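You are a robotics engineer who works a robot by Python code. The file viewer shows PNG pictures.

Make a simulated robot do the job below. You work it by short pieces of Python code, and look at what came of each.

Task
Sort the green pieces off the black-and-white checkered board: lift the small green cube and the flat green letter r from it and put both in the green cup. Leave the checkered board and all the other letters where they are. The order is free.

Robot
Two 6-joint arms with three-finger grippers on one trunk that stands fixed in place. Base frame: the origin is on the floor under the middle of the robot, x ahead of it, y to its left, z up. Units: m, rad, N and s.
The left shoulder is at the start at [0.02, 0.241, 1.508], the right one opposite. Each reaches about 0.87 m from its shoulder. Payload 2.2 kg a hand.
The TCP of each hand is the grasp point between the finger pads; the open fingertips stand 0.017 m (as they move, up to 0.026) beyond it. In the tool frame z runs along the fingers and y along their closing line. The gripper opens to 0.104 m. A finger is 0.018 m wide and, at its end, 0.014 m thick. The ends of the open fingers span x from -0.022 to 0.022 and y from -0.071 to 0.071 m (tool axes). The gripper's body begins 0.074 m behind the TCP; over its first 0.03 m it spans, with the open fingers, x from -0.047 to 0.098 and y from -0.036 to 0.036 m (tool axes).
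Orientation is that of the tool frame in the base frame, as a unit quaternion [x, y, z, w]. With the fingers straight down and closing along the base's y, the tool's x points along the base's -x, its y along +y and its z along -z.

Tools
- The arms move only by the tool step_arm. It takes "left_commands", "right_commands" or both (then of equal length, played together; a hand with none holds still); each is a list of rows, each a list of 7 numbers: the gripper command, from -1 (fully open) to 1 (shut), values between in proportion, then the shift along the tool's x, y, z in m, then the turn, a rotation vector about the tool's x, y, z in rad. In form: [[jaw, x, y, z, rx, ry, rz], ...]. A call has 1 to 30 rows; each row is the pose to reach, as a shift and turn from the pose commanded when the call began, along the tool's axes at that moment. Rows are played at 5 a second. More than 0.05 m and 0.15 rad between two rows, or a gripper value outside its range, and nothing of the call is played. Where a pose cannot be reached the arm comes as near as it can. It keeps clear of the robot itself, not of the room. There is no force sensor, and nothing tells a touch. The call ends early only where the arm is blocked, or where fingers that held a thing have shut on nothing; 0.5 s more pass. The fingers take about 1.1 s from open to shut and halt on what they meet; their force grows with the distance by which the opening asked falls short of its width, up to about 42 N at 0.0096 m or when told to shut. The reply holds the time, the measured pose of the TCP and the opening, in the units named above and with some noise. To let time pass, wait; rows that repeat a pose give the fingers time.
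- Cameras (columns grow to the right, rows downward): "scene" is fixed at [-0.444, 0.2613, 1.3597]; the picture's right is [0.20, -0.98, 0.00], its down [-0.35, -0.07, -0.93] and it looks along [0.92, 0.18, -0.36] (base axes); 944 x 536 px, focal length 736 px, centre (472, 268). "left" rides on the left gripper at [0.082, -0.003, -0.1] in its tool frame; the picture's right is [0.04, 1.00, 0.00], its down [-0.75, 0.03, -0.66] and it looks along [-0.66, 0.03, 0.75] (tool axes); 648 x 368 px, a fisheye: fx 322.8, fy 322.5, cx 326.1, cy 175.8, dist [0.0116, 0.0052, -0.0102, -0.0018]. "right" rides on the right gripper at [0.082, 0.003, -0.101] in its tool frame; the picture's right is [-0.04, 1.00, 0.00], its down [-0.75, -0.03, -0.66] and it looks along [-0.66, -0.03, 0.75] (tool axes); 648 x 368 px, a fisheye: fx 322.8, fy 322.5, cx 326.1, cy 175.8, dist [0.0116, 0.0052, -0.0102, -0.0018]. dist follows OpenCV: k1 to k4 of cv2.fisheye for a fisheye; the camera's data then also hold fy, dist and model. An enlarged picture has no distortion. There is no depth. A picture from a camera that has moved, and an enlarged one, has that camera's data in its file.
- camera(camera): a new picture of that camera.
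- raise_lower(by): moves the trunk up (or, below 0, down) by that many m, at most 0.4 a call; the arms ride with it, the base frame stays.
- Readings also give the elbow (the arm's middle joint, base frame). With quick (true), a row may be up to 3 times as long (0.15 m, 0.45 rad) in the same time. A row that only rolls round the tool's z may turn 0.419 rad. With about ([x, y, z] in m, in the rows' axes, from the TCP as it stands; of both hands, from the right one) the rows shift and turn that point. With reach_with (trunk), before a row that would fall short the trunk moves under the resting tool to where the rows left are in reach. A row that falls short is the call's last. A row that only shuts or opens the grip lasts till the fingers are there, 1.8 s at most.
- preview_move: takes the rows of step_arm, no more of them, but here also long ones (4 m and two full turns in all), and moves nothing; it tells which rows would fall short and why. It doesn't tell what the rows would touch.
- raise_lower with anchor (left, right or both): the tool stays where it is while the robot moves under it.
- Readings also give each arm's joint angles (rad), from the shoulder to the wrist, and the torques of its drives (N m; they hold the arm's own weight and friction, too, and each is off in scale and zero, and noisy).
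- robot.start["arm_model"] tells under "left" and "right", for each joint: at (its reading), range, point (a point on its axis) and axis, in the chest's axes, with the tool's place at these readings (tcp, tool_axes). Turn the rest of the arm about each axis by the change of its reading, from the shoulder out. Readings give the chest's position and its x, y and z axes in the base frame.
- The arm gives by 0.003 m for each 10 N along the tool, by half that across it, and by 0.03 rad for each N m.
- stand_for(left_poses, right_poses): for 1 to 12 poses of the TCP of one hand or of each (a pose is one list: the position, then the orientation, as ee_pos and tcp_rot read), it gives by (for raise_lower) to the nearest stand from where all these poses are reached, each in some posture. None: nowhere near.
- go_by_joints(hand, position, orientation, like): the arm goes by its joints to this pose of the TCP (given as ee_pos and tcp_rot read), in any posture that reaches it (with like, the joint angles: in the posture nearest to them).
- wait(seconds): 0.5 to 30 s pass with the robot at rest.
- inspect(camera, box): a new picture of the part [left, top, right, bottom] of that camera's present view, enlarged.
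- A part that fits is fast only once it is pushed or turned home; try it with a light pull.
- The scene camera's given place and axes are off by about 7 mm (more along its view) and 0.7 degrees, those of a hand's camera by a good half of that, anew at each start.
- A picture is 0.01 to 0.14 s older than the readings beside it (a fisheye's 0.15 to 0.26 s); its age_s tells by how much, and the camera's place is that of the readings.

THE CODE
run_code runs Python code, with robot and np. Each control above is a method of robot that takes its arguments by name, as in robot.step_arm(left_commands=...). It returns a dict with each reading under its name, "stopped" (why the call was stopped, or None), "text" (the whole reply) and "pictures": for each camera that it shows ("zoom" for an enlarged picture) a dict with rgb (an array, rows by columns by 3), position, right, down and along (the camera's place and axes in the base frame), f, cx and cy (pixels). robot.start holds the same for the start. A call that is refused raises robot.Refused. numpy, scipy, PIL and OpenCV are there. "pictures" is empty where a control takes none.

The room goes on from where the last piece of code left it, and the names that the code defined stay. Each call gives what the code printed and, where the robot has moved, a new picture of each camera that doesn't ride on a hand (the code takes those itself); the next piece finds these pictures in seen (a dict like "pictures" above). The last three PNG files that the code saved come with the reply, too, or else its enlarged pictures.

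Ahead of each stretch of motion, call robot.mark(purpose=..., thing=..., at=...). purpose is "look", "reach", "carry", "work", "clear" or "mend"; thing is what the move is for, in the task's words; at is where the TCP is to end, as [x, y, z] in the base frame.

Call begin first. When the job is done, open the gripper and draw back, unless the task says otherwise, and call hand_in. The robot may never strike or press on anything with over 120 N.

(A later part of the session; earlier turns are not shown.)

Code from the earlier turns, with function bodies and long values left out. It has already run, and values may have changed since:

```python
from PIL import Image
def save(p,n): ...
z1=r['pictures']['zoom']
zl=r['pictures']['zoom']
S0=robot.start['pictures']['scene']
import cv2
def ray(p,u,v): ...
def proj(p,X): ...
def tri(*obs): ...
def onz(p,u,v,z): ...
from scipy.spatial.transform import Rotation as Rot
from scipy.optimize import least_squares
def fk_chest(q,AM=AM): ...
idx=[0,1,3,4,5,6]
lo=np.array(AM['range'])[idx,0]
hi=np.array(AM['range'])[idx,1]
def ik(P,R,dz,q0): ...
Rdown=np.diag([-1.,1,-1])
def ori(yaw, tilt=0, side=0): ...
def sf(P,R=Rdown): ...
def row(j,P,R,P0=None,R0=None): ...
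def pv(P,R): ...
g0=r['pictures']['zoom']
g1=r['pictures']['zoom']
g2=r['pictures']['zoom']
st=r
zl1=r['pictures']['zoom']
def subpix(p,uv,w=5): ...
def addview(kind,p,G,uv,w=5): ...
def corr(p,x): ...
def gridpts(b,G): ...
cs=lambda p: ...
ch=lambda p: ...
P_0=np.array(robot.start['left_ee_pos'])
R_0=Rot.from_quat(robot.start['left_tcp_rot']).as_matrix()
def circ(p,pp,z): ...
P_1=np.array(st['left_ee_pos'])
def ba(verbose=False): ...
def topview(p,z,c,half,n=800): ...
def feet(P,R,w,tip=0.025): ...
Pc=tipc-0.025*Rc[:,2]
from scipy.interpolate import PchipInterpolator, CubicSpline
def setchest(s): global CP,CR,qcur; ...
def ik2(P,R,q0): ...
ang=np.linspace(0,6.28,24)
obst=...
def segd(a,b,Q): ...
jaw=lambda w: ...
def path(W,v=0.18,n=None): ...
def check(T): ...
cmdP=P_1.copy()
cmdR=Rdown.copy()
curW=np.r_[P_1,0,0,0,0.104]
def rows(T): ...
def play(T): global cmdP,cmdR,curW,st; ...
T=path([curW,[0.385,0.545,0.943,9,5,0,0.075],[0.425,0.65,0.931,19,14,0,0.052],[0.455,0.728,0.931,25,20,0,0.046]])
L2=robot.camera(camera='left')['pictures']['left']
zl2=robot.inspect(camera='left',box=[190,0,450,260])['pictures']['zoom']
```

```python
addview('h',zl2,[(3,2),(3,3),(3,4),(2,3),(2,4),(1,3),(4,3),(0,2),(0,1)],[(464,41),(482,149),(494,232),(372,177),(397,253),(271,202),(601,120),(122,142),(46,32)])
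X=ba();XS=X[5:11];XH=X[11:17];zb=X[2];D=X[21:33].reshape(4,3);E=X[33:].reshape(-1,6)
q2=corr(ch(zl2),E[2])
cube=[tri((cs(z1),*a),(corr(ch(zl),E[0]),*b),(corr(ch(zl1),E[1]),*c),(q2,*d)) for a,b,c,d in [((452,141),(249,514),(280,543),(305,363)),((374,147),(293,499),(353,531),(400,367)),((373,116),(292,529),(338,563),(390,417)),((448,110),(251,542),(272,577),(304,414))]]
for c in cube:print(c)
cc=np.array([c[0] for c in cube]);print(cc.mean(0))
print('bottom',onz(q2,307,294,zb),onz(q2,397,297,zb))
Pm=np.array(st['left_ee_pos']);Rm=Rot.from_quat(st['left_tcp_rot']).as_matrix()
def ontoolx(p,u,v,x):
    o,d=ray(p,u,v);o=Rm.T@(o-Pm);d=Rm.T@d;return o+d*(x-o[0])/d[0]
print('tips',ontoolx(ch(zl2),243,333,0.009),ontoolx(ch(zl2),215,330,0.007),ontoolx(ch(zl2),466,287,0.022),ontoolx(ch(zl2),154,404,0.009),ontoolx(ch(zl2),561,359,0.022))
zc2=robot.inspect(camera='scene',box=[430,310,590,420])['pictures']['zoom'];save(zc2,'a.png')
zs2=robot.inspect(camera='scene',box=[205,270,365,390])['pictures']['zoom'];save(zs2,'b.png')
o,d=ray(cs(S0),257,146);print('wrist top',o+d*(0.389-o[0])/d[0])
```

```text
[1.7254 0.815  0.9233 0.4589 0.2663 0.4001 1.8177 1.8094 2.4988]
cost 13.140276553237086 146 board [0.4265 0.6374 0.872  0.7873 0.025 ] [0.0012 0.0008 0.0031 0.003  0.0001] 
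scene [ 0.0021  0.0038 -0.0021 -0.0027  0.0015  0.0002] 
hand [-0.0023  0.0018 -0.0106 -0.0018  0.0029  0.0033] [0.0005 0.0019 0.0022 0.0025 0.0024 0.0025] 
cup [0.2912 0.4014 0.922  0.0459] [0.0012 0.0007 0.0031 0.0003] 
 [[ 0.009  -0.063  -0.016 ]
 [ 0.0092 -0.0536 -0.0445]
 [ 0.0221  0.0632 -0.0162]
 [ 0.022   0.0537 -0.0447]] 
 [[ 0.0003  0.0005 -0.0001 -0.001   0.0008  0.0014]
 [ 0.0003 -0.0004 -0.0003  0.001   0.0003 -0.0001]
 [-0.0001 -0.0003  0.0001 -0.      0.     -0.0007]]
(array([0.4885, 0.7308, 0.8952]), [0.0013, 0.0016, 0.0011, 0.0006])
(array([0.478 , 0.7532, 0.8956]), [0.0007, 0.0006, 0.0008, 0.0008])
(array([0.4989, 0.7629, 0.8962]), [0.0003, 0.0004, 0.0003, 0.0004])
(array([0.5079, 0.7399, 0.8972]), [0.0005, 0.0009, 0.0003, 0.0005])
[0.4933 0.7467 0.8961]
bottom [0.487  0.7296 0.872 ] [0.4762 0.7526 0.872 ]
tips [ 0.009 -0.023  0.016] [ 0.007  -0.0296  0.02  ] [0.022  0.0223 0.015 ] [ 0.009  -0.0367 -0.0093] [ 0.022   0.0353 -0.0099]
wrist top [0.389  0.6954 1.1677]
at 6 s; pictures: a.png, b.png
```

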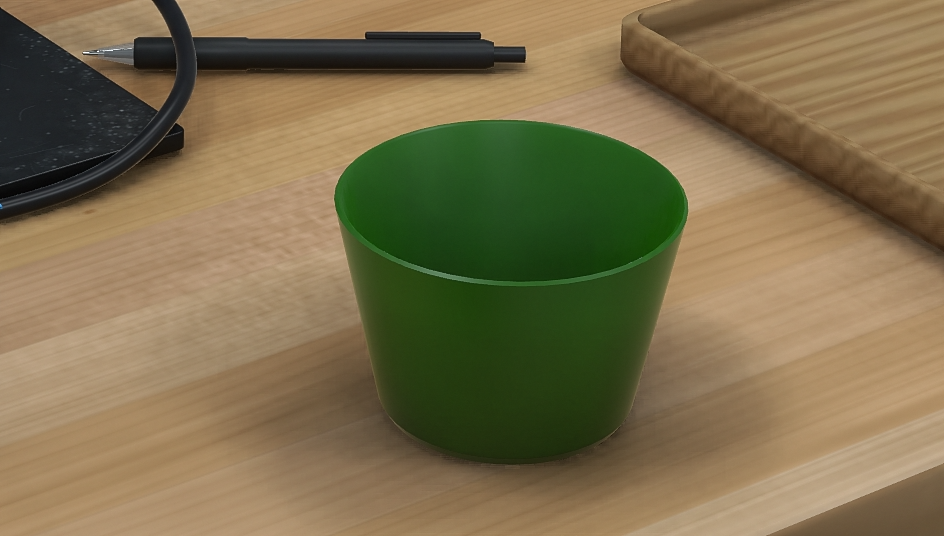

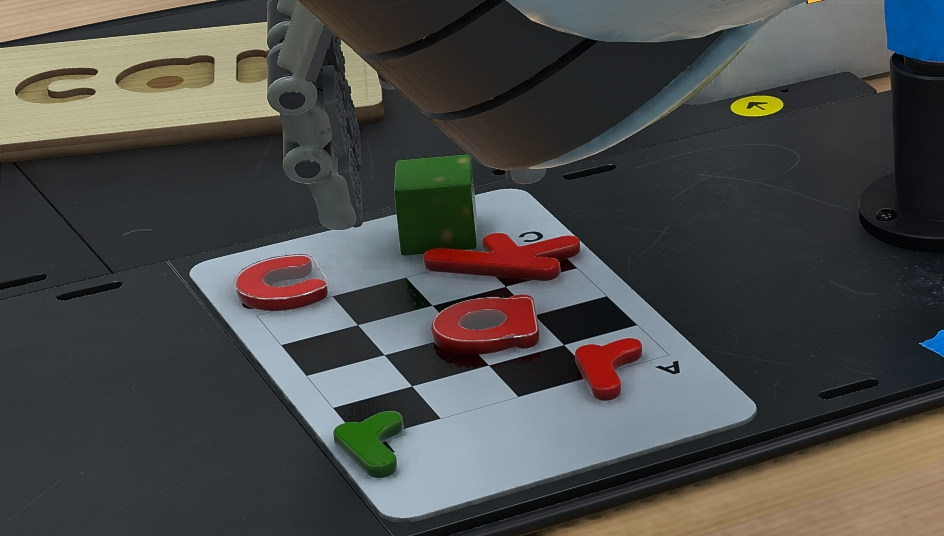

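```python
cupc,e=circ(cs(zc2),[(335,199),(688,208),(500,120),(525,287),(400,263),(640,262)],X[19]);print(cupc,e)
dlt=np.array([0.0013,-0.0007,-0.001]);cmdP=cmdP+dlt;curW[:3]=cmdP
Rc=ori(25,20);fw=np.array([np.cos(np.radians(25)),np.sin(np.radians(25)),0])
Pc=np.array([0.4928,0.7462,zb+0.018])-(0.022-0.0064)*Rc[:,2];print(Pc)
T=path([curW,np.r_[Pc-0.012*fw+[0,0,0.015],25,20,0,0.046],np.r_[Pc,25,20,0,0.046]],n=5)
T=np.vstack([T,np.r_[Pc,25,20,0,0.0]])
t=robot.preview_move(left_commands=rows(T))['text'];print(t)
assert 'every row' in t
robot.mark(purpose='reach',thing='small green cube',at=[float(v) for v in Pc])
play(T)
zl3=robot.inspect(camera='left',box=[210,20,450,260])['pictures']['zoom'];save(zl3,'a.png')
```

```text
[0.3793 0.3626 0.0458] 0.0008
[0.488  0.7439 0.9047]
every row is in reach
time_s: 8.5
left_ee_pos: [0.4882, 0.7447, 0.9063]
left_tcp_rot: [-0.214, 0.961, 0.038, 0.169]
left_finger_gap: 0.0261
left_joint angles: [0.688, 0.862, 0.0, 0.606, 0.728, -1.166, -0.26]
left_joint torques: [14.09, 13.62, 1.26, 5.6, 0.0, 0.66, -0.12]
left_elbow: [0.1877, 0.5031, 1.1531]
right_ee_pos: [0.5153, -0.2407, 0.9169]
right_tcp_rot: [0.0, 1.0, 0.0, 0.0]
right_finger_gap: 0.1042
right_joint angles: [0.518, 0.0, 0.0, 1.513, -0.002, -2.012, 0.0]
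right_joint torques: [17.06, 0.2, -0.11, 7.25, -0.11, 0.05, -0.04]
right_elbow: [0.2158, -0.2443, 1.0197]
left joints allow a turn about the tool's z of: [2.618, -3.142]
trunk travel left (down, up): [-0.5, 0.242]
chest position: [0.0064, 0.0001, 1.3079]
chest axes: [[0.9998, 0.0, -0.0202], [0.0, 1.0, -0.0002], [0.0202, 0.0002, 0.9998]]
err [0.0002 0.0008 0.0016] [0.0003 0.001  0.002 ] stopped None
at 9 s; pictures: scene, a.png
```

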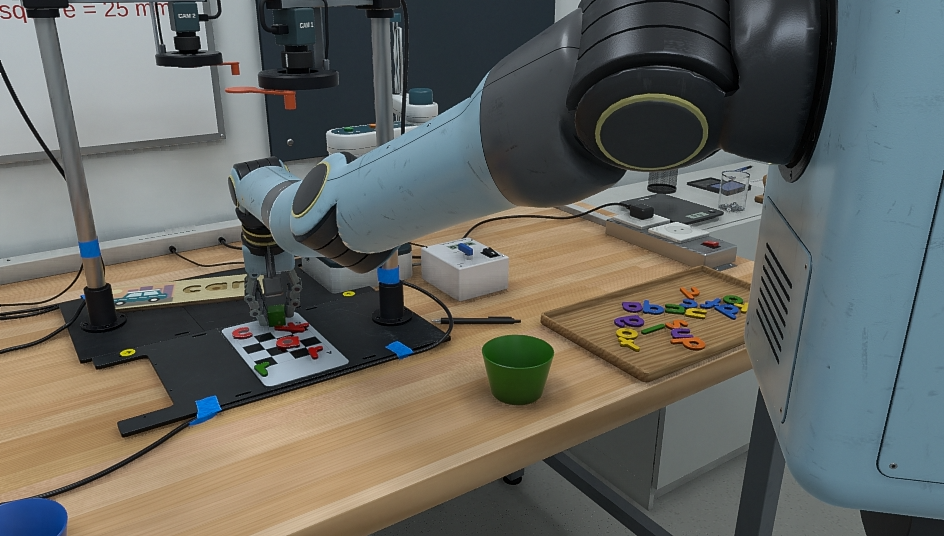

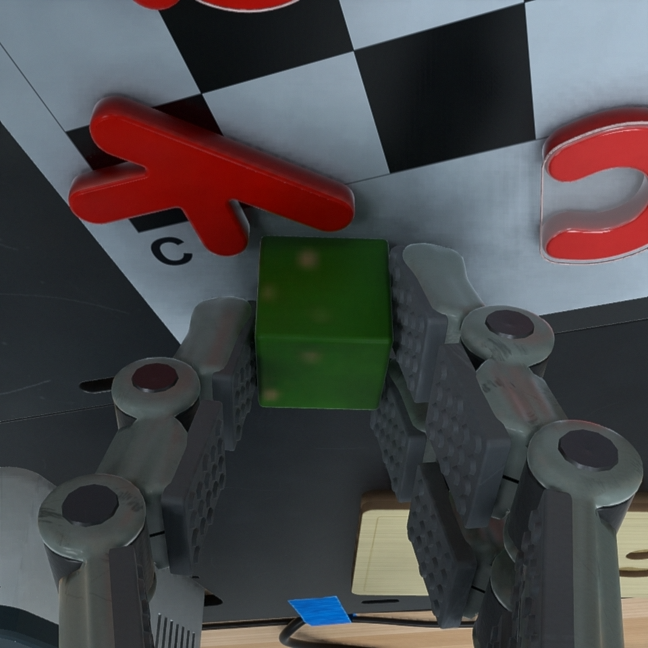

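```python
addview('h',zl3,[(2,3),(2,4),(3,4),(1,3),(0,3)],[(353,50),(389,173),(535,138),(202,93),(66,132)])
T=path([curW,[0.484,0.741,0.926,25,20,0,0],[0.462,0.70,0.94,23,17,0,0],[0.425,0.59,0.949,19,12,0,0],[0.398,0.46,0.973,15,8,0,0],[0.377,0.360,0.972,12,6,0,0]],v=0.2)
check(T);t=robot.preview_move(left_commands=rows(T))['text'];print(t)
assert 'every row' in t
robot.mark(purpose='carry',thing='small green cube',at=[0.377,0.360,0.927])
play(T)
zl4=robot.inspect(camera='left',box=[190,0,450,260])['pictures']['zoom'];save(zl4,'a.png')
zc4=robot.inspect(camera='scene',box=[420,270,600,420])['pictures']['zoom'];save(zc4,'b.png')
```

```text
[0.3091 0.7643 1.3853 0.9992 1.5949]
[0.487 0.744 0.914] e 0.0 [ 0.67  0.87  0.64  0.74 -1.19 -0.24] wrist [0.421 0.713 1.113] clear 0.091
[0.482 0.738 0.929] e 0.0 [ 0.59  0.91  0.77  0.78 -1.24 -0.17] wrist [0.416 0.708 1.129] clear 0.084
[0.464 0.705 0.939] e 0.0 [ 0.41  0.97  1.03  0.88 -1.33 -0.03] wrist [0.406 0.68  1.142] clear 0.079
[0.449 0.668 0.943] e 0.0 [ 0.27  1.02  1.24  0.95 -1.38  0.1 ] wrist [0.397 0.647 1.148] clear 0.073
[0.436 0.629 0.946] e 0.0 [ 0.16  1.07  1.41  1.   -1.4   0.22] wrist [0.39  0.612 1.152] clear 0.07
[0.425 0.59  0.949] e 0.0 [ 0.08  1.09  1.56  1.02 -1.43  0.32] wrist [0.383 0.576 1.157] clear 0.077
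[0.416 0.552 0.956] e 0.0 [ 0.05  1.1   1.69  1.03 -1.48  0.42] wrist [0.379 0.54  1.165] clear 0.083
[0.408 0.513 0.966] e 0.0 [ 0.05  1.07  1.81  1.01 -1.57  0.5 ] wrist [0.375 0.503 1.175] clear 0.098
[0.401 0.474 0.972] e 0.0 [ 0.07  1.01  1.91  0.97 -1.67  0.55] wrist [0.371 0.466 1.182] clear 0.125
[0.393 0.435 0.973] e 0.0 [ 0.09  0.9   2.    0.9  -1.79  0.58] wrist [0.366 0.428 1.183] clear 0.159
[0.386 0.402 0.973] e 0.0 [ 0.11  0.79  2.07  0.82 -1.9   0.59] wrist [0.362 0.396 1.184] clear 0.189
[0.381 0.379 0.972] e 0.0 [ 0.12  0.7   2.11  0.75 -1.98  0.58] wrist [0.358 0.373 1.183] clear 0.211
[0.378 0.365 0.972] e 0.0022 [ 0.12  0.65  2.14  0.72 -2.01  0.57] wrist [0.354 0.362 1.183] clear 0.223
[0.377 0.36  0.972] e 0.0038 [ 0.12  0.65  2.15  0.71 -2.01  0.57] wrist [0.352 0.359 1.182] clear 0.226
left hand would fall short: row 14 (row 14: joint 5 at its end (1 is at the shoulder); short by 0.007 m and 0.0 rad; another posture of the arm reaches the last pose; with reach_with the robot looks for a place from which the rows are in reach)
Traceback (most recent call last):
  File "code22", line 5, in <module>
    assert 'every row' in t
           ^^^^^^^^^^^^^^^^
AssertionError
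at 9 s; pictures: scene
```

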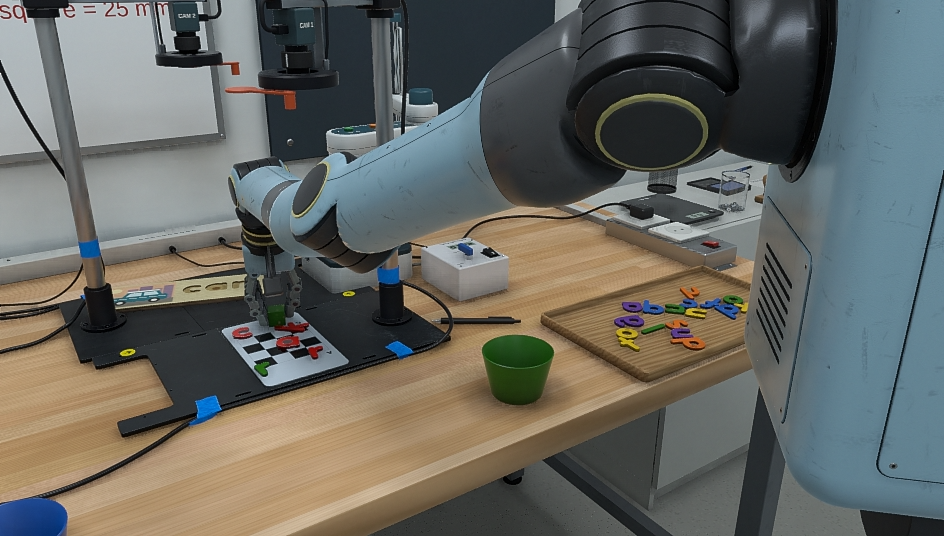

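```python
Rcup=ori(12,14);zr=X[19]
Pcup=np.r_[cupc[:2],zr-0.018]-0.023*Rcup[:,2]-0.002*Rcup[:,1];print(Pcup)
T=path([curW,[0.484,0.741,0.926,25,20,0,0],[0.465,0.70,0.938,23,18,0,0],[0.434,0.59,0.948,19,15,0,0],[0.402,0.46,0.972,15,14,0,0],[Pcup[0],Pcup[1],0.970,12,14,0,0]],v=0.2)
check(T);check([np.r_[Pcup,12,14,0,0]]);t=robot.preview_move(left_commands=rows(T))['text'];print(t)
assert 'every row' in t
robot.mark(purpose='carry',thing='small green cube',at=[float(v) for v in Pcup])
play(T)
zl4=robot.inspect(camera='left',box=[190,0,450,260])['pictures']['zoom'];save(zl4,'a.png')
zc4=robot.inspect(camera='scene',box=[420,270,600,420])['pictures']['zoom'];save(zc4,'b.png')
```

```text
[0.3743 0.3595 0.9263]
[0.487 0.744 0.914] e 0.0 [ 0.67  0.87  0.64  0.74 -1.19 -0.24] wrist [0.421 0.713 1.113] clear 0.09
[0.482 0.738 0.929] e 0.0 [ 0.59  0.91  0.77  0.78 -1.24 -0.17] wrist [0.416 0.708 1.129] clear 0.085
[0.466 0.703 0.938] e 0.0 [ 0.4   0.97  1.05  0.88 -1.32 -0.02] wrist [0.406 0.677 1.139] clear 0.081
[0.454 0.665 0.942] e 0.0 [ 0.26  1.02  1.25  0.95 -1.35  0.11] wrist [0.397 0.643 1.145] clear 0.076
[0.443 0.626 0.945] e 0.0 [ 0.15  1.06  1.43  0.98 -1.36  0.23] wrist [0.39  0.606 1.149] clear 0.074
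[0.433 0.587 0.948] e 0.0 [ 0.07  1.09  1.58  1.   -1.38  0.34] wrist [0.381 0.569 1.153] clear 0.082
[0.424 0.549 0.956] e 0.0 [ 0.01  1.11  1.72  1.01 -1.4   0.45] wrist [0.373 0.532 1.161] clear 0.089
[0.414 0.51  0.966] e 0.0 [-0.01  1.11  1.86  0.99 -1.45  0.55] wrist [0.365 0.495 1.171] clear 0.107
[0.405 0.472 0.972] e 0.0 [-0.02  1.07  1.97  0.95 -1.53  0.61] wrist [0.355 0.458 1.177] clear 0.135
[0.395 0.433 0.972] e 0.0 [-0.01  0.98  2.08  0.87 -1.63  0.65] wrist [0.345 0.42  1.178] clear 0.17
[0.386 0.401 0.972] e 0.0 [ 0.01  0.86  2.15  0.79 -1.73  0.65] wrist [0.336 0.389 1.177] clear 0.2
[0.38  0.378 0.971] e 0.0 [ 0.02  0.77  2.2   0.71 -1.81  0.64] wrist [0.329 0.367 1.177] clear 0.223
[0.376 0.364 0.97 ] e 0.0 [ 0.02  0.7   2.23  0.66 -1.86  0.62] wrist [0.325 0.353 1.176] clear 0.237
[0.374 0.359 0.97 ] e 0.0 [ 0.02  0.68  2.24  0.65 -1.88  0.61] wrist [0.324 0.349 1.176] clear 0.242
[0.374 0.359 0.926] e 0.0 [-0.05  0.61  2.17  0.54 -1.78  0.53] wrist [0.324 0.349 1.132] clear 0.257
every row is in reach
time_s: 11.6
left_ee_pos: [0.373, 0.359, 0.9711]
left_tcp_rot: [-0.103, 0.987, 0.015, 0.12]
left_finger_gap: 0.0261
left_joint angles: [0.028, 0.668, 0.0, 2.243, 0.632, -1.894, 0.6]
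left_joint torques: [7.69, 7.66, 0.94, 4.97, -0.26, 0.34, -0.15]
left_elbow: [0.0584, 0.4544, 1.0382]
right_ee_pos: [0.5152, -0.2407, 0.9169]
right_tcp_rot: [0.0, 1.0, 0.0, 0.0]
right_finger_gap: 0.1042
right_joint angles: [0.518, 0.0, 0.0, 1.513, -0.002, -2.012, 0.0]
right_joint torques: [17.16, 1.15, 0.13, 7.07, -0.06, 0.09, 0.02]
right_elbow: [0.2158, -0.2443, 1.0197]
left joints allow a turn about the tool's z of: [3.491, -2.269]
trunk travel left (down, up): [-0.5, 0.242]
chest position: [0.0063, 0.0, 1.3079]
chest axes: [[0.9998, 0.0, -0.0201], [0.0, 1.0, -0.0001], [0.0201, 0.0001, 0.9998]]
err [-0.0013 -0.0005  0.0011] [ 0.0044  0.0028 -0.0009] stopped None
at 12 s; pictures: scene, a.png, b.png
```

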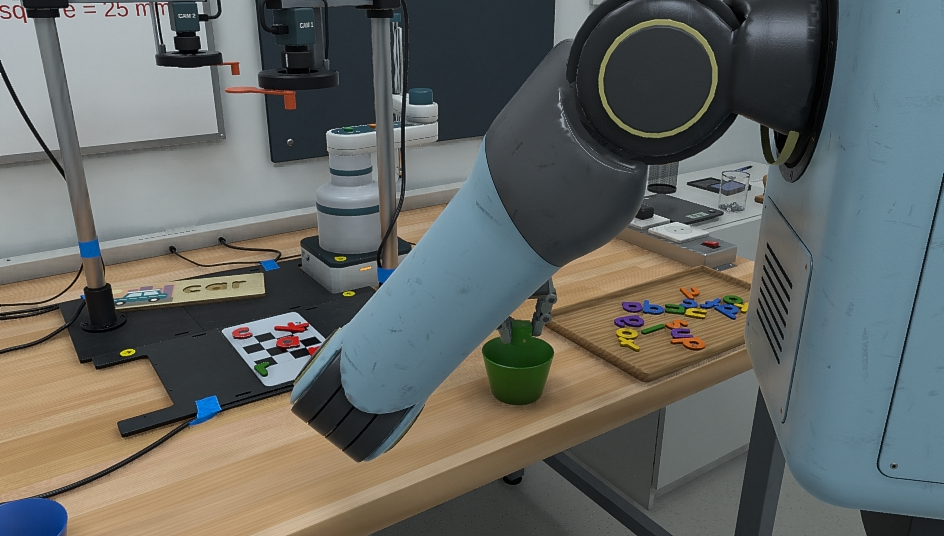

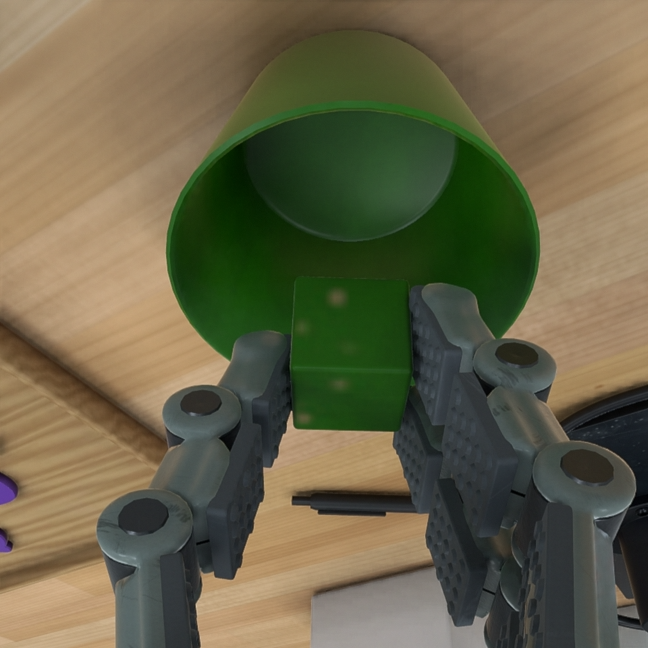

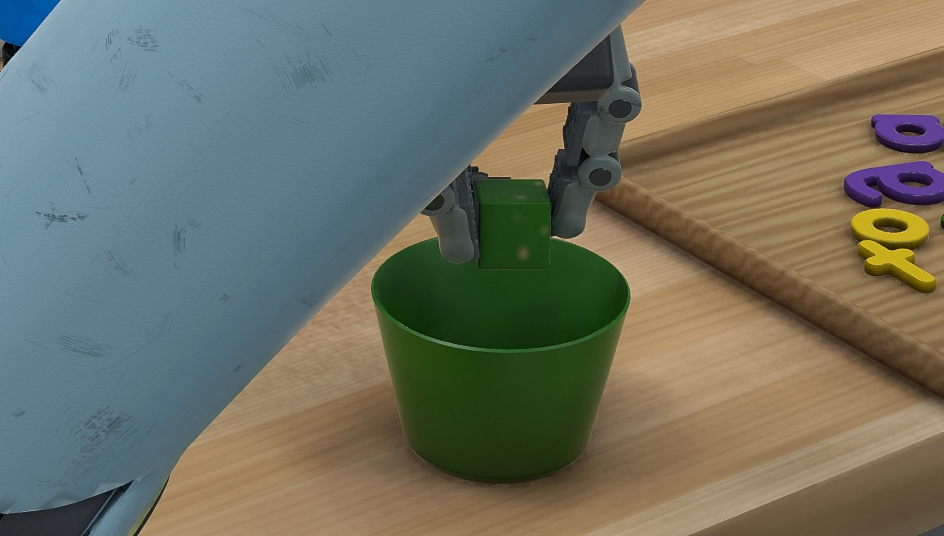

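```python
c4,e=circ(ch(zl4),[(166,250),(185,187),(250,125),(350,100),(440,116),(510,168),(540,240),(520,310),(195,328)],zr);print(c4,e,cupc)
assert np.linalg.norm(c4[:2]-cupc[:2])<0.005
cm=(c4[:2]+cupc[:2])/2
Pcup=np.r_[cm,zr-0.019]-0.023*Rcup[:,2]-0.002*Rcup[:,1]+[0.001,0,-0.001];print(Pcup)
T=path([curW,np.r_[Pcup,12,14,0,0]],n=4)
T=np.vstack([T,np.r_[Pcup,12,14,0,0.034]])
play(T)
zl5=robot.inspect(camera='left',box=[190,0,450,260])['pictures']['zoom'];save(zl5,'a.png')
zc5=robot.inspect(camera='scene',box=[420,270,600,420])['pictures']['zoom'];save(zc5,'b.png')
zs5=robot.inspect(camera='scene',box=[215,330,315,400])['pictures']['zoom'];save(zs5,'c.png')
```

```text
[0.3771 0.3614 0.0456] 0.0002 [0.3793 0.3626 0.0458]
[0.3742 0.3589 0.9243]
time_s: 12.9
left_ee_pos: [0.3744, 0.3564, 0.9235]
left_tcp_rot: [-0.102, 0.988, 0.014, 0.119]
left_finger_gap: 0.0341
left_joint angles: [-0.038, 0.581, 0.0, 2.169, 0.517, -1.799, 0.511]
left_joint torques: [7.15, 7.49, 0.84, 5.87, -0.28, 0.37, -0.07]
left_elbow: [0.0396, 0.4302, 1.0185]
right_ee_pos: [0.5152, -0.2408, 0.9169]
right_tcp_rot: [0.0, 1.0, 0.0, 0.0]
right_finger_gap: 0.1042
right_joint angles: [0.518, 0.0, 0.0, 1.513, -0.002, -2.012, 0.0]
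right_joint torques: [17.1, 0.34, -0.23, 6.95, -0.09, 0.07, -0.02]
right_elbow: [0.2158, -0.2443, 1.0197]
left joints allow a turn about the tool's z of: [3.491, -2.443]
trunk travel left (down, up): [-0.5, 0.242]
chest position: [0.0063, -0.0001, 1.3079]
chest axes: [[0.9998, 0.0, -0.0201], [0.0, 1.0, -0.0001], [0.0201, 0.0001, 0.9998]]
err [ 0.0002 -0.0025 -0.0008] [ 0.0024  0.0049 -0.0033] stopped None
at 13 s; pictures: scene, a.png, b.png, c.png
```

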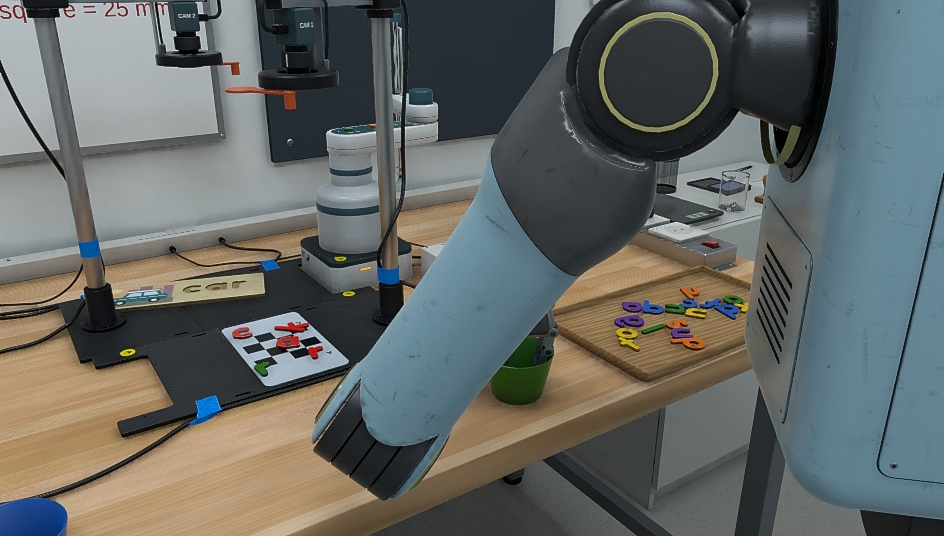

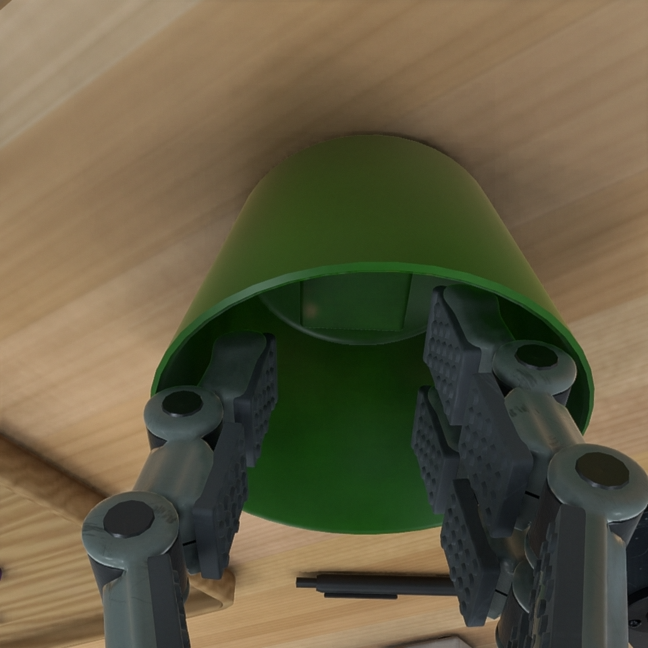

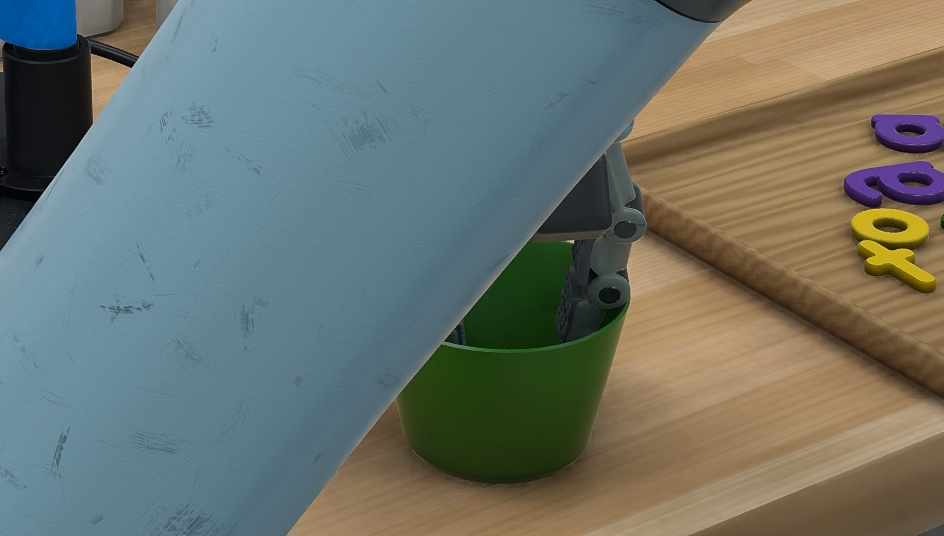

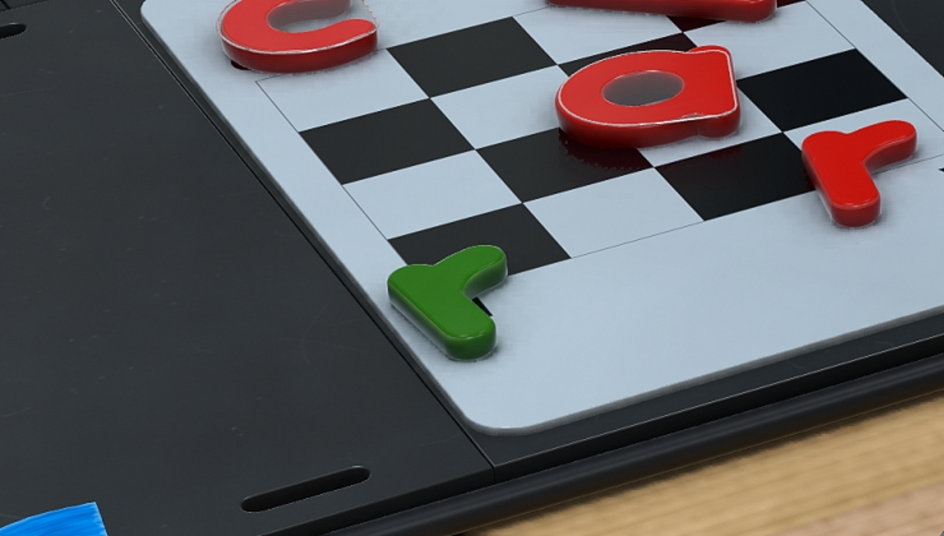

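```python
X=ba();XS=X[5:11];XH=X[11:17];zb=X[2];zr=X[19];E=X[33:].reshape(-1,6)
ims=[]
for p in (corr(ch(zl),E[0]),corr(ch(zl1),E[1]),cs(zs5)):
    im,to=topview(p,zb+0.005,[0.35,0.70],0.03,480)
    for g in np.arange(-0.02,0.021,0.01):
        for h in np.arange(-0.02,0.021,0.01): cv2.circle(im,to([0.35+g,0.70+h]),1,(255,255,0),-1)
    ims.append(im)
Image.fromarray(np.hstack(ims)).save('a.png')
Pm=np.array(st['left_ee_pos']);Rm=Rot.from_quat(st['left_tcp_rot']).as_matrix()
print('discs',ontoolx(ch(zl5),181,402,0.009),ontoolx(ch(zl5),536,356,0.022))
for p,u in ((cs(g0),(645,497)),(cs(g0),(655,494)),(cs(g0),(648,404))):
    o,d=ray(p,*u);o=R_0.T@(o-P_0);d=R_0.T@d;print(o+d*(0.007-o[0])/d[0])
```

```text
cost 16.565378191429772 162 board [0.426  0.6374 0.8702 0.7882 0.025 ] [0.0011 0.0007 0.003  0.0027 0.0001] 
scene [ 0.0025  0.0046 -0.0014 -0.0036  0.0011 -0.0003] 
hand [-0.0024  0.0007 -0.0092 -0.0015  0.0035  0.0024] [0.0005 0.0019 0.0021 0.0024 0.0022 0.0023] 
cup [0.2911 0.4012 0.9203 0.0459] [0.0012 0.0007 0.003  0.0003] 
 [[ 0.0089 -0.063  -0.0143]
 [ 0.0091 -0.0536 -0.0428]
 [ 0.0221  0.0631 -0.0144]
 [ 0.022   0.0536 -0.043 ]] 
 [[ 0.0003  0.0004 -0.     -0.0008  0.0006  0.0013]
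 [ 0.0003 -0.0005 -0.0002  0.0011  0.0002 -0.0003]
 [ 0.0001 -0.001  -0.0007  0.0008  0.0001 -0.0004]
 [-0.0002  0.001   0.0008 -0.0013  0.0002 -0.0003]]
discs [ 0.009  -0.0316 -0.0065] [ 0.022   0.0327 -0.0069]
[ 0.007  -0.0621  0.0178]
[ 0.007  -0.0655  0.0166]
[ 0.007  -0.0627 -0.0137]
at 13 s; pictures: a.png
```

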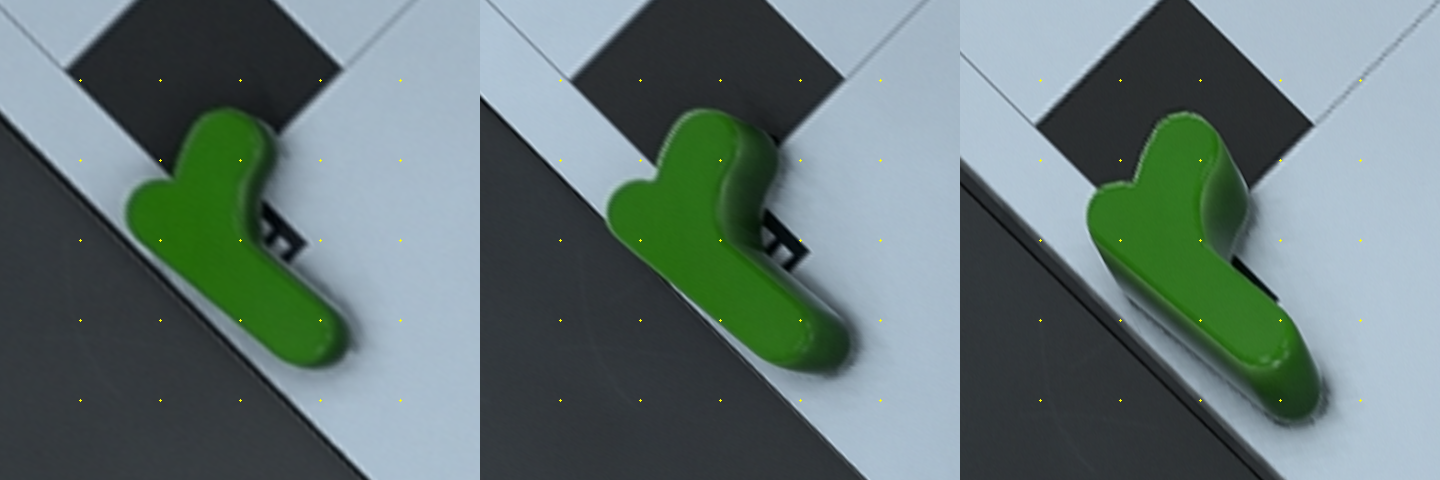

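```python
A=np.array([0.3383,0.6919]);B=np.array([0.3533,0.7100]);sd=(B-A)/np.linalg.norm(B-A);yawr=np.degrees(np.arctan2(sd[1],sd[0]))
Gr=A+0.005*sd;print(Gr,yawr)
T=path([curW,[0.3745,0.362,0.957,12,14,0,0.034],[0.380,0.395,0.970,16,12,0,0.034],[0.385,0.48,0.958,26,7,0,0.034],[0.372,0.59,0.932,39,2,0,0.034],[Gr[0],Gr[1],0.914,yawr,0,0,0.034]],v=0.19)
check(T);t=robot.preview_move(left_commands=rows(T))['text'];print(t)
assert 'every row' in t
robot.mark(purpose='reach',thing='flat green letter r',at=[float(Gr[0]),float(Gr[1]),0.897])
play(T)
zl6=robot.inspect(camera='left',box=[220,30,440,250])['pictures']['zoom'];save(zl6,'a.png')
zs6=robot.inspect(camera='scene',box=[205,310,325,400])['pictures']['zoom'];save(zs6,'b.png')
```

```text
[0.3415 0.6957] 50.35046277993091
[0.374 0.359 0.934] e 0.0 [-0.03  0.62  2.18  0.55 -1.8   0.54] wrist [0.324 0.348 1.14 ] clear 0.254
[0.374 0.362 0.956] e 0.0 [-0.    0.67  2.22  0.62 -1.84  0.59] wrist [0.324 0.351 1.162] clear 0.244
[0.38  0.393 0.97 ] e 0.0 [ 0.02  0.82  2.16  0.77 -1.8   0.69] wrist [0.337 0.381 1.177] clear 0.208
[0.383 0.431 0.967] e 0.0 [ 0.01  0.94  2.06  0.88 -1.72  0.74] wrist [0.349 0.419 1.176] clear 0.172
[0.385 0.47  0.96 ] e 0.0 [ 0.    1.03  1.95  0.96 -1.65  0.75] wrist [0.36  0.459 1.17 ] clear 0.138
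[0.384 0.508 0.952] e 0.0 [-0.01  1.09  1.83  1.03 -1.59  0.74] wrist [0.366 0.498 1.163] clear 0.11
[0.379 0.546 0.942] e 0.0 [-0.02  1.13  1.71  1.09 -1.54  0.72] wrist [0.368 0.539 1.154] clear 0.093
[0.373 0.584 0.933] e 0.0 [-0.02  1.16  1.59  1.13 -1.5   0.68] wrist [0.367 0.578 1.145] clear 0.081
[0.366 0.621 0.926] e 0.0 [-0.01  1.17  1.46  1.17 -1.48  0.64] wrist [0.362 0.618 1.138] clear 0.078
[0.356 0.654 0.92 ] e 0.0 [ 0.    1.18  1.34  1.19 -1.46  0.59] wrist [0.355 0.652 1.133] clear 0.084
[0.348 0.677 0.917] e 0.0 [ 0.02  1.18  1.25  1.2  -1.45  0.55] wrist [0.348 0.677 1.129] clear 0.093
[0.343 0.691 0.915] e 0.0 [ 0.04  1.18  1.2   1.2  -1.45  0.52] wrist [0.343 0.691 1.127] clear 0.1
[0.341 0.696 0.914] e 0.0 [ 0.04  1.18  1.18  1.2  -1.44  0.51] wrist [0.342 0.696 1.126] clear 0.103
every row is in reach
time_s: 16.1
left_ee_pos: [0.3403, 0.6942, 0.9151]
left_tcp_rot: [-0.424, 0.906, -0.001, 0.001]
left_finger_gap: 0.0335
left_joint angles: [0.031, 1.183, 0.0, 1.19, 1.204, -1.438, 0.52]
left_joint torques: [7.26, 18.91, 0.5, 2.23, -0.12, 0.16, -0.04]
left_elbow: [0.0558, 0.554, 1.1788]
right_ee_pos: [0.515, -0.2407, 0.9169]
right_tcp_rot: [0.0, 1.0, 0.0, 0.0]
right_finger_gap: 0.1042
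right_joint angles: [0.518, 0.0, 0.0, 1.513, 0.0, -2.012, 0.0]
right_joint torques: [17.22, -0.03, 0.0, 7.19, -0.14, 0.05, -0.08]
right_elbow: [0.2158, -0.2443, 1.0197]
left joints allow a turn about the tool's z of: [3.491, -2.443]
trunk travel left (down, up): [-0.5, 0.242]
chest position: [0.0061, 0.0001, 1.3079]
chest axes: [[0.9998, 0.0, -0.0199], [0.0, 1.0, -0.0002], [0.0199, 0.0002, 0.9998]]
err [-0.0012 -0.0015  0.0011] [-0.001  -0.0027 -0.0034] stopped None
at 16 s; pictures: scene, a.png, b.png
```

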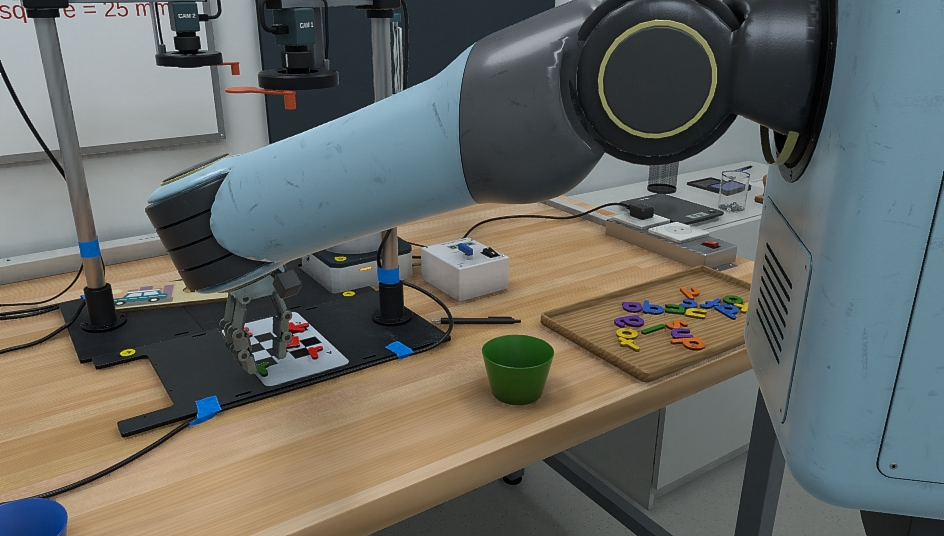

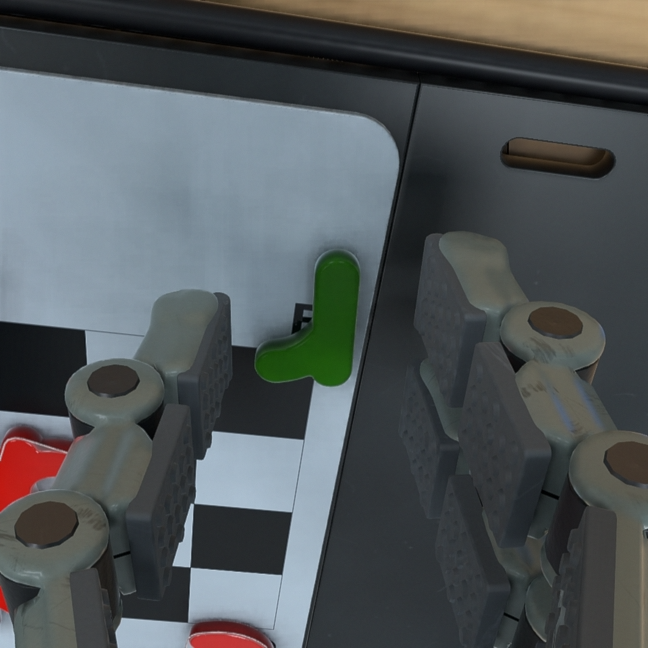

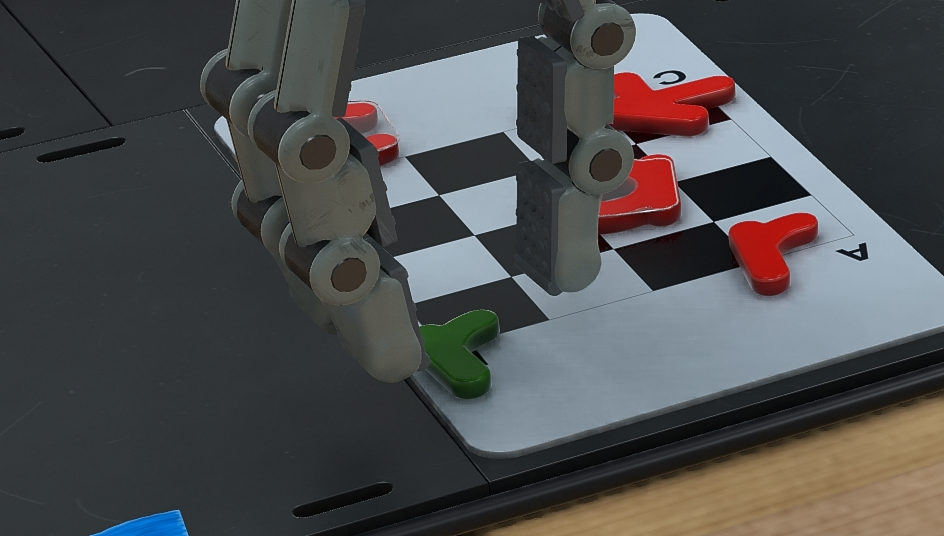

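```python
addview('h',zl6,[(2,0),(4,1),(4,2),(4,3),(3,3)],[(86,330),(305,438),(292,511),(281,574),(190,567)])
X=ba();XS=X[5:11];XH=X[11:17];zb=X[2];zr=X[19];E=X[33:].reshape(-1,6)
q6=corr(ch(zl6),E[-1]);Pm=np.array(st['left_ee_pos']);Rm=Rot.from_quat(st['left_tcp_rot']).as_matrix()
for n,a,b in (('th distal',(605,163),(113,380)),('f distal',(348,274),(555,322)),('th mid',(607,38),(46,524)),('th tip',(556,295),(226,293)),('f tip',(421,371),(429,234)),('A',(468,377),(337,271)),('C',(480,318),(274,368))):
    W,e=tri((cs(zs6),*a),(q6,*b));print(n,W,Rm.T@(W-Pm),e,'above board',round(W[2]-zb,4))
print('by tool x',ontoolx(ch(zl6),113,380,0.009),ontoolx(ch(zl6),555,322,0.022),ontoolx(ch(zl6),226,293,0.008))
for n,u in (('A',(337,271)),('B',(332,370)),('C',(274,368))):
    W=onz(q6,*u,zb+0.005);print(n,W,Rm.T@(W-Pm))
```

```text
[1.6906 1.4388 0.9561 0.7659 0.1868]
cost 22.94771797703029 178 board [0.4255 0.6377 0.869  0.7865 0.025 ] [0.001  0.0006 0.0026 0.0025 0.0001] 
scene [ 0.0019  0.006  -0.0027 -0.0038  0.0015  0.001 ] 
hand [-0.0022 -0.0004 -0.009  -0.0008  0.0025  0.0037] [0.0005 0.0016 0.0019 0.0021 0.0021 0.0021] 
cup [0.2901 0.4015 0.9189 0.0459] [0.0012 0.0006 0.0026 0.0003] 
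 [[ 0.0094 -0.0633 -0.013 ]
 [ 0.0095 -0.0538 -0.0416]
 [ 0.0225  0.0634 -0.0131]
 [ 0.0223  0.0539 -0.0418]] 
 [[ 0.0004  0.0004 -0.0001 -0.0007  0.0011  0.0014]
 [ 0.0004 -0.0007 -0.0004  0.0014  0.0005 -0.0004]
 [ 0.0006 -0.001  -0.0006  0.0006  0.0005 -0.0002]
 [ 0.0002  0.0011  0.0009 -0.0014  0.0007 -0.0002]
 [-0.0022 -0.0006 -0.0005  0.0005 -0.0021 -0.0001]]
th distal [0.3616 0.6667 0.9165] [ 0.0075 -0.034  -0.0014] [0.0007, 0.0007] above board 0.0476
f distal [0.3036 0.699  0.9157] [ 0.0199  0.0313 -0.0007] [0.0004, 0.0004] above board 0.0467
th mid [0.3651 0.6651 0.9456] [ 0.0064 -0.0378 -0.0304] [0.0006, 0.0006] above board 0.0767
th tip [0.3513 0.6771 0.8878] [ 0.0061 -0.0193  0.0273] [0.0002, 0.0002] above board 0.0189
f tip [0.3163 0.6914 0.8861] [0.0175 0.0167 0.029 ] [0.001, 0.001] above board 0.0171
A [0.3378 0.6931 0.8728] [0.0025 0.0014 0.0423] [0.0003, 0.0003] above board 0.0039
C [0.3623 0.7027 0.8736] [-0.0206 -0.0113  0.0415] [0.0004, 0.0004] above board 0.0047
by tool x [ 0.009  -0.0314 -0.0039] [ 0.022   0.032  -0.0045] [ 0.008  -0.0165  0.023 ]
A [0.3374 0.6923 0.874 ] [0.0034 0.0011 0.0411]
B [0.3526 0.7109 0.874 ] [-0.0207  0.0014  0.0412]
C [0.3621 0.703  0.874 ] [-0.0206 -0.011   0.0412]
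at 16 s; pictures: none, as the robot has not moved
```

```python
from scipy.ndimage import map_coordinates
zl6w=robot.inspect(camera='left',box=[90,90,370,300])['pictures']['zoom']
def projN(p,W):
    W=W-p['position'];a=W@p['along'];return np.c_[p['cx']+p['f']*(W@p['right'])/a,p['cy']+p['f']*(W@p['down'])/a]
def edges(p,q):
    rgb=p['rgb'].astype(float);g=rgb.mean(2);out=[];H,Wd=g.shape
    sat=np.maximum(rgb[...,0]-rgb[...,2],rgb[...,1]-rgb[...,2])
    for ax in (0,1):
        for i in range(5):
            for t in np.arange(0.1,4,0.1):
                if abs(t-round(t))<0.15: continue
                gp=np.array([i,t] if ax==0 else [t,i],float);dg=np.array([0,0.05] if ax==0 else [0.05,0])
                u=projN(q,gridpts(X[:5],np.array([gp,gp+dg])));d=u[1]-u[0];d/=np.linalg.norm(d);n=np.array([-d[1],d[0]])
                s=np.arange(-8,8.01,0.25);pts=u[0]+np.outer(s,n)
                if pts.min()<1 or pts[:,0].max()>Wd-2 or pts[:,1].max()>H-2: continue
                v=map_coordinates(g,[pts[:,1],pts[:,0]],order=1);sv=map_coordinates(sat,[pts[:,1],pts[:,0]],order=1)
                a,b=v[:10],v[-10:]
                if sv.max()>8 or a.std()>5 or b.std()>5 or min(a.mean(),b.mean())>55 or max(a.mean(),b.mean())<125: continue
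                m=(a.mean()+b.mean())/2;k=np.where(np.diff(np.sign(v-m))!=0)[0]
                if len(k)!=1: continue
                k=k[0];s0=s[k]+0.25*(m-v[k])/(v[k+1]-v[k])
                out.append(np.r_[gp,u[0]+s0*n,n,np.sign(b.mean()-a.mean())])
    return np.array(out)
hv=[(zl,0),(zl1,1),(zl2,2),(zl3,3),(zl6,4),(zl6w,4)]
HE=[edges(p,corr(ch(p),E[k])) for p,k in hv];sv_=[z1,zs2,zs5,zs6];SE=[edges(p,cs(p)) for p in sv_]
print([len(e) for e in HE+SE])
def disc(p,u,v,r):
    rgb=cv2.GaussianBlur(p['rgb'],(3,3),0).astype(float);pts=[]
    f=rgb[...,1]-0.6*rgb[...,0]
    for a in np.linspace(0,2*np.pi,48,endpoint=False):
        s=np.arange(r*0.3,r*1.3,0.25);xx=u+s*np.cos(a);yy=v+s*np.sin(a)
        w=map_coordinates(f,[yy,xx],order=1);dw=w[8:]-w[:-8];k=np.argmax(dw)+4;pts.append([xx[k],yy[k]])
    pts=np.array(pts,np.float32)
    for _ in range(3):
        (cx,cy),(w,h),an=cv2.fitEllipse(pts);an=np.radians(an);d=(pts-[cx,cy])@np.array([[np.cos(an),-np.sin(an)],[np.sin(an),np.cos(an)]])
        e=np.abs(np.hypot(d[:,0]/w*2,d[:,1]/h*2)-1);pts=pts[e<=np.quantile(e,0.88)]
    return np.array([cx,cy]),(round(w,1),round(h,1))
DO=[(0,-1,g0,(648,404,13),g1,(250,265,42)),(0,1,g0,(269,396,13),g2,(350,215,37)),(0,-1,g0,(620,317,13),g1,(236,489,52)),(0,1,g0,(294,311,13),g2,(383,398,47)),
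(4,-1,zs6,(605,163,18),zl6,(113,380,27)),(4,1,zs6,(348,274,19),zl6,(555,322,28)),(4,-1,zs6,(607,38,18),zl6,(46,524,33))]
DD=[]
for k,sg,ps,a,ph,b in DO:
    da,db=disc(ps,*a),disc(ph,*b);print(a,da,b,db);DD.append((k,sg,ps,da[0],ph,db[0]))
im=zl6w['rgb'].copy()
for e in HE[-1]: cv2.circle(im,(int(round(e[2])),int(round(e[3]))),1,(255,255,0),-1)
Image.fromarray(im).save('a.png')
```

```text
[147, 140, 96, 39, 69, 92, 127, 118, 139, 105]
(648, 404, 13) (array([647.3569, 404.6403]), (22.6, 24.1)) (250, 265, 42) (array([249.6575, 264.0092]), (49.5, 84.6))
(269, 396, 13) (array([269.3755, 396.5179]), (21.3, 23.9)) (350, 215, 37) (array([352.9932, 210.1746]), (49.0, 76.2))
(620, 317, 13) (array([620.4621, 317.1694]), (23.4, 24.4)) (236, 489, 52) (array([235.2873, 490.1789]), (69.3, 106.3))
(294, 311, 13) (array([293.6381, 312.2749]), (22.1, 24.2)) (383, 398, 47) (array([382.3453, 397.7979]), (54.6, 95.5))
(605, 163, 18) (array([605.2238, 164.6908]), (29.5, 36.0)) (113, 380, 27) (array([112.7178, 380.7792]), (32.7, 52.0))
(348, 274, 19) (array([348.3862, 274.4425]), (31.3, 38.7)) (555, 322, 28) (array([555.1237, 322.4909]), (30.9, 55.3))
(607, 38, 18) (array([606.7626,  38.8698]), (30.2, 36.3)) (46, 524, 33) (array([ 45.7914, 524.6088]), (45.7, 65.0))
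at 16 s; pictures: a.png
```

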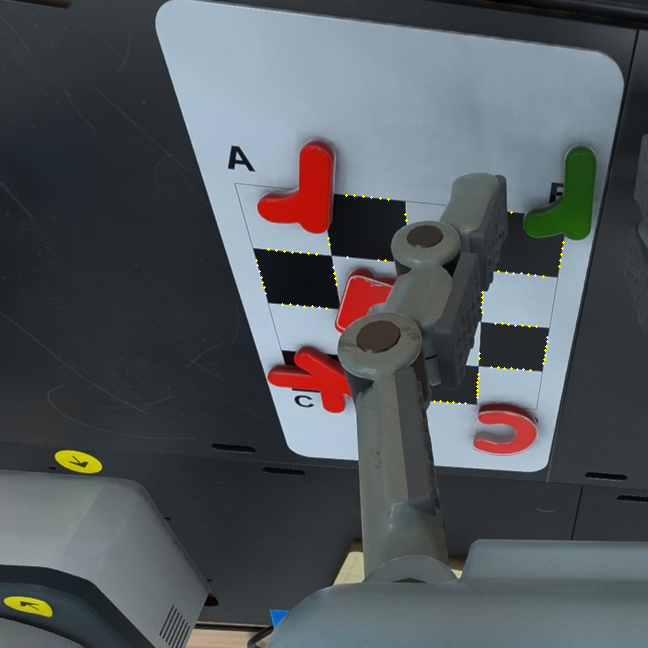

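```python
DD[1]=DD[1][:5]+(np.array([350.,215.]),)
poses={0:(P_0,R_0),4:(Pm,Rm)}
def camR(p): return np.array([p['right'],p['down'],p['along']]).T
def totool(W,ph,xh,e,k):
    a=corr(ph,xh);b=corr(a,e);Wn=a['position']+camR(a)@(camR(b).T@(W-b['position']));P,R=poses[k];return R.T@(Wn-P)
def f2(x):
    b=x[:5];xs=x[5:11];xh=x[11:17];Ee=x[17:47].reshape(5,6);W=x[47:68].reshape(7,3);bias=x[68:78];res=[]
    for i,(p,q,e) in enumerate([(p,corr(corr(p,xh),Ee[k]),e) for (p,k),e in zip(hv,HE)]+[(p,corr(p,xs),e) for p,e in zip(sv_,SE)]):
        res+=list((((projN(q,gridpts(b,e[:,:2]))-e[:,2:4]-0.5)*e[:,4:6]).sum(1)+bias[i]*e[:,6])/0.5)
    Tt=[]
    for (k,sg,ps,a,ph,bb),w in zip(DD,W):
        res+=list((proj(corr(ps,xs),w)-a-0.5)/0.5)+list((proj(corr(corr(ph,xh),Ee[k]),w)-bb-0.5)/1.0);Tt.append(totool(w,ph,xh,Ee[k],k))
    Tt=np.array(Tt)
    res+=[(Tt[0,0]-Tt[4,0])/0.0002,(Tt[1,0]-Tt[5,0])/0.0002,(Tt[2,0]-Tt[6,0])/0.0002,(Tt[0,0]-0.0085)/0.001,(Tt[1,0]-0.0215)/0.001]
    for i,j in ((0,1),(2,3),(4,5)): res+=[(Tt[i,1]+Tt[j,1])/0.001,(Tt[i,2]-Tt[j,2])/0.0005]
    res+=list((Ee[:,:3]/0.0015).ravel())+list((Ee[:,3:]/0.004).ravel())+list(bias/1.0)
    res+=list(xs[:3]/[0.005,0.005,0.02])+list(xs[3:]/0.009)+list(xh[:3]/[0.003,0.003,0.008])+list(xh[3:]/0.005)+[(b[4]-0.025)/0.0002]
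    f2.T=Tt;return np.array(res)
W0=[tri((cs(ps),*a),(corr(ch(ph),E[k]),*b))[0] for k,sg,ps,a,ph,b in DD]
s=least_squares(f2,np.r_[X[:17],E.ravel(),np.ravel(W0),np.zeros(10)],x_scale=np.r_[np.full(68,0.001),np.ones(10)],loss='soft_l1',max_nfev=60)
Y=s.x;f2(Y);print(s.cost,len(s.fun),'\n',Y[:5],'\n',Y[5:11],'\n',Y[11:17],'\n',Y[17:47].reshape(5,6),'\n',f2.T,'\n',Y[47:68].reshape(7,3)[:,2]-Y[2],Y[68:])
qs=lambda p:corr(p,Y[5:11]);q6=corr(corr(zl6,Y[11:17]),Y[41:47])
for n,a,b in (('th tip',(556,295),(226,293)),('f tip',(421,371),(429,234)),('A',(468,377),(337,271)),('C',(480,318),(274,368))):
    W,e=tri((qs(zs6),*a),(q6,*b));print(n,totool(W,zl6,Y[11:17],Y[41:47],4),e,'above board',round(W[2]-Y[2],4))
for n,u in (('A',(337,271)),('B',(332,370)),('C',(274,368)),('crook',(312,326))):
    print(n,totool(onz(q6,*u,Y[2]+0.005),zl6,Y[11:17],Y[41:47],4))
```

```text
100.98298101337079 1164 
 [0.426  0.6376 0.8701 0.7879 0.025 ] 
 [ 0.0006  0.0034 -0.0048 -0.0042  0.0032 -0.0013] 
 [-0.0024  0.0004 -0.0094 -0.0019  0.0019  0.0012] 
 [[ 0.0008  0.0016 -0.0001  0.0006  0.0017  0.0004]
 [ 0.0005 -0.0009 -0.0004  0.0002  0.001   0.0009]
 [ 0.0004 -0.0011 -0.0006 -0.0009  0.0012  0.0002]
 [-0.      0.0013  0.0007 -0.0014  0.0016  0.0016]
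 [-0.002  -0.0014 -0.0003 -0.0011 -0.005  -0.0007]] 
 [[ 0.0086 -0.0636 -0.0137]
 [ 0.0219  0.0633 -0.0138]
 [ 0.0085 -0.0542 -0.0424]
 [ 0.0219  0.0537 -0.0425]
 [ 0.0077 -0.0304 -0.0038]
 [ 0.0203  0.0342 -0.0036]
 [ 0.0084 -0.0336 -0.034 ]] 
 [0.3234 0.3234 0.352  0.3521 0.0484 0.0478 0.0786] [-0.039   0.0143  0.1579  0.2056  0.0328 -0.0421 -0.0042  0.0125  0.1411
  0.048 ]
th tip [ 0.0053 -0.0169  0.0253] [0.0003, 0.0003] above board 0.0193
f tip [0.0166 0.019  0.0271] [0.0013, 0.0013] above board 0.0172
A [0.0016 0.0037 0.0404] [0.0005, 0.0005] above board 0.004
C [-0.0214 -0.0088  0.0397] [0.0002, 0.0002] above board 0.0049
A [0.0025 0.0033 0.0394]
B [-0.0215  0.0037  0.0395]
C [-0.0215 -0.0087  0.0396]
crook [-0.0105 -0.0011  0.0395]
at 16 s; pictures: none, as the robot has not moved
```

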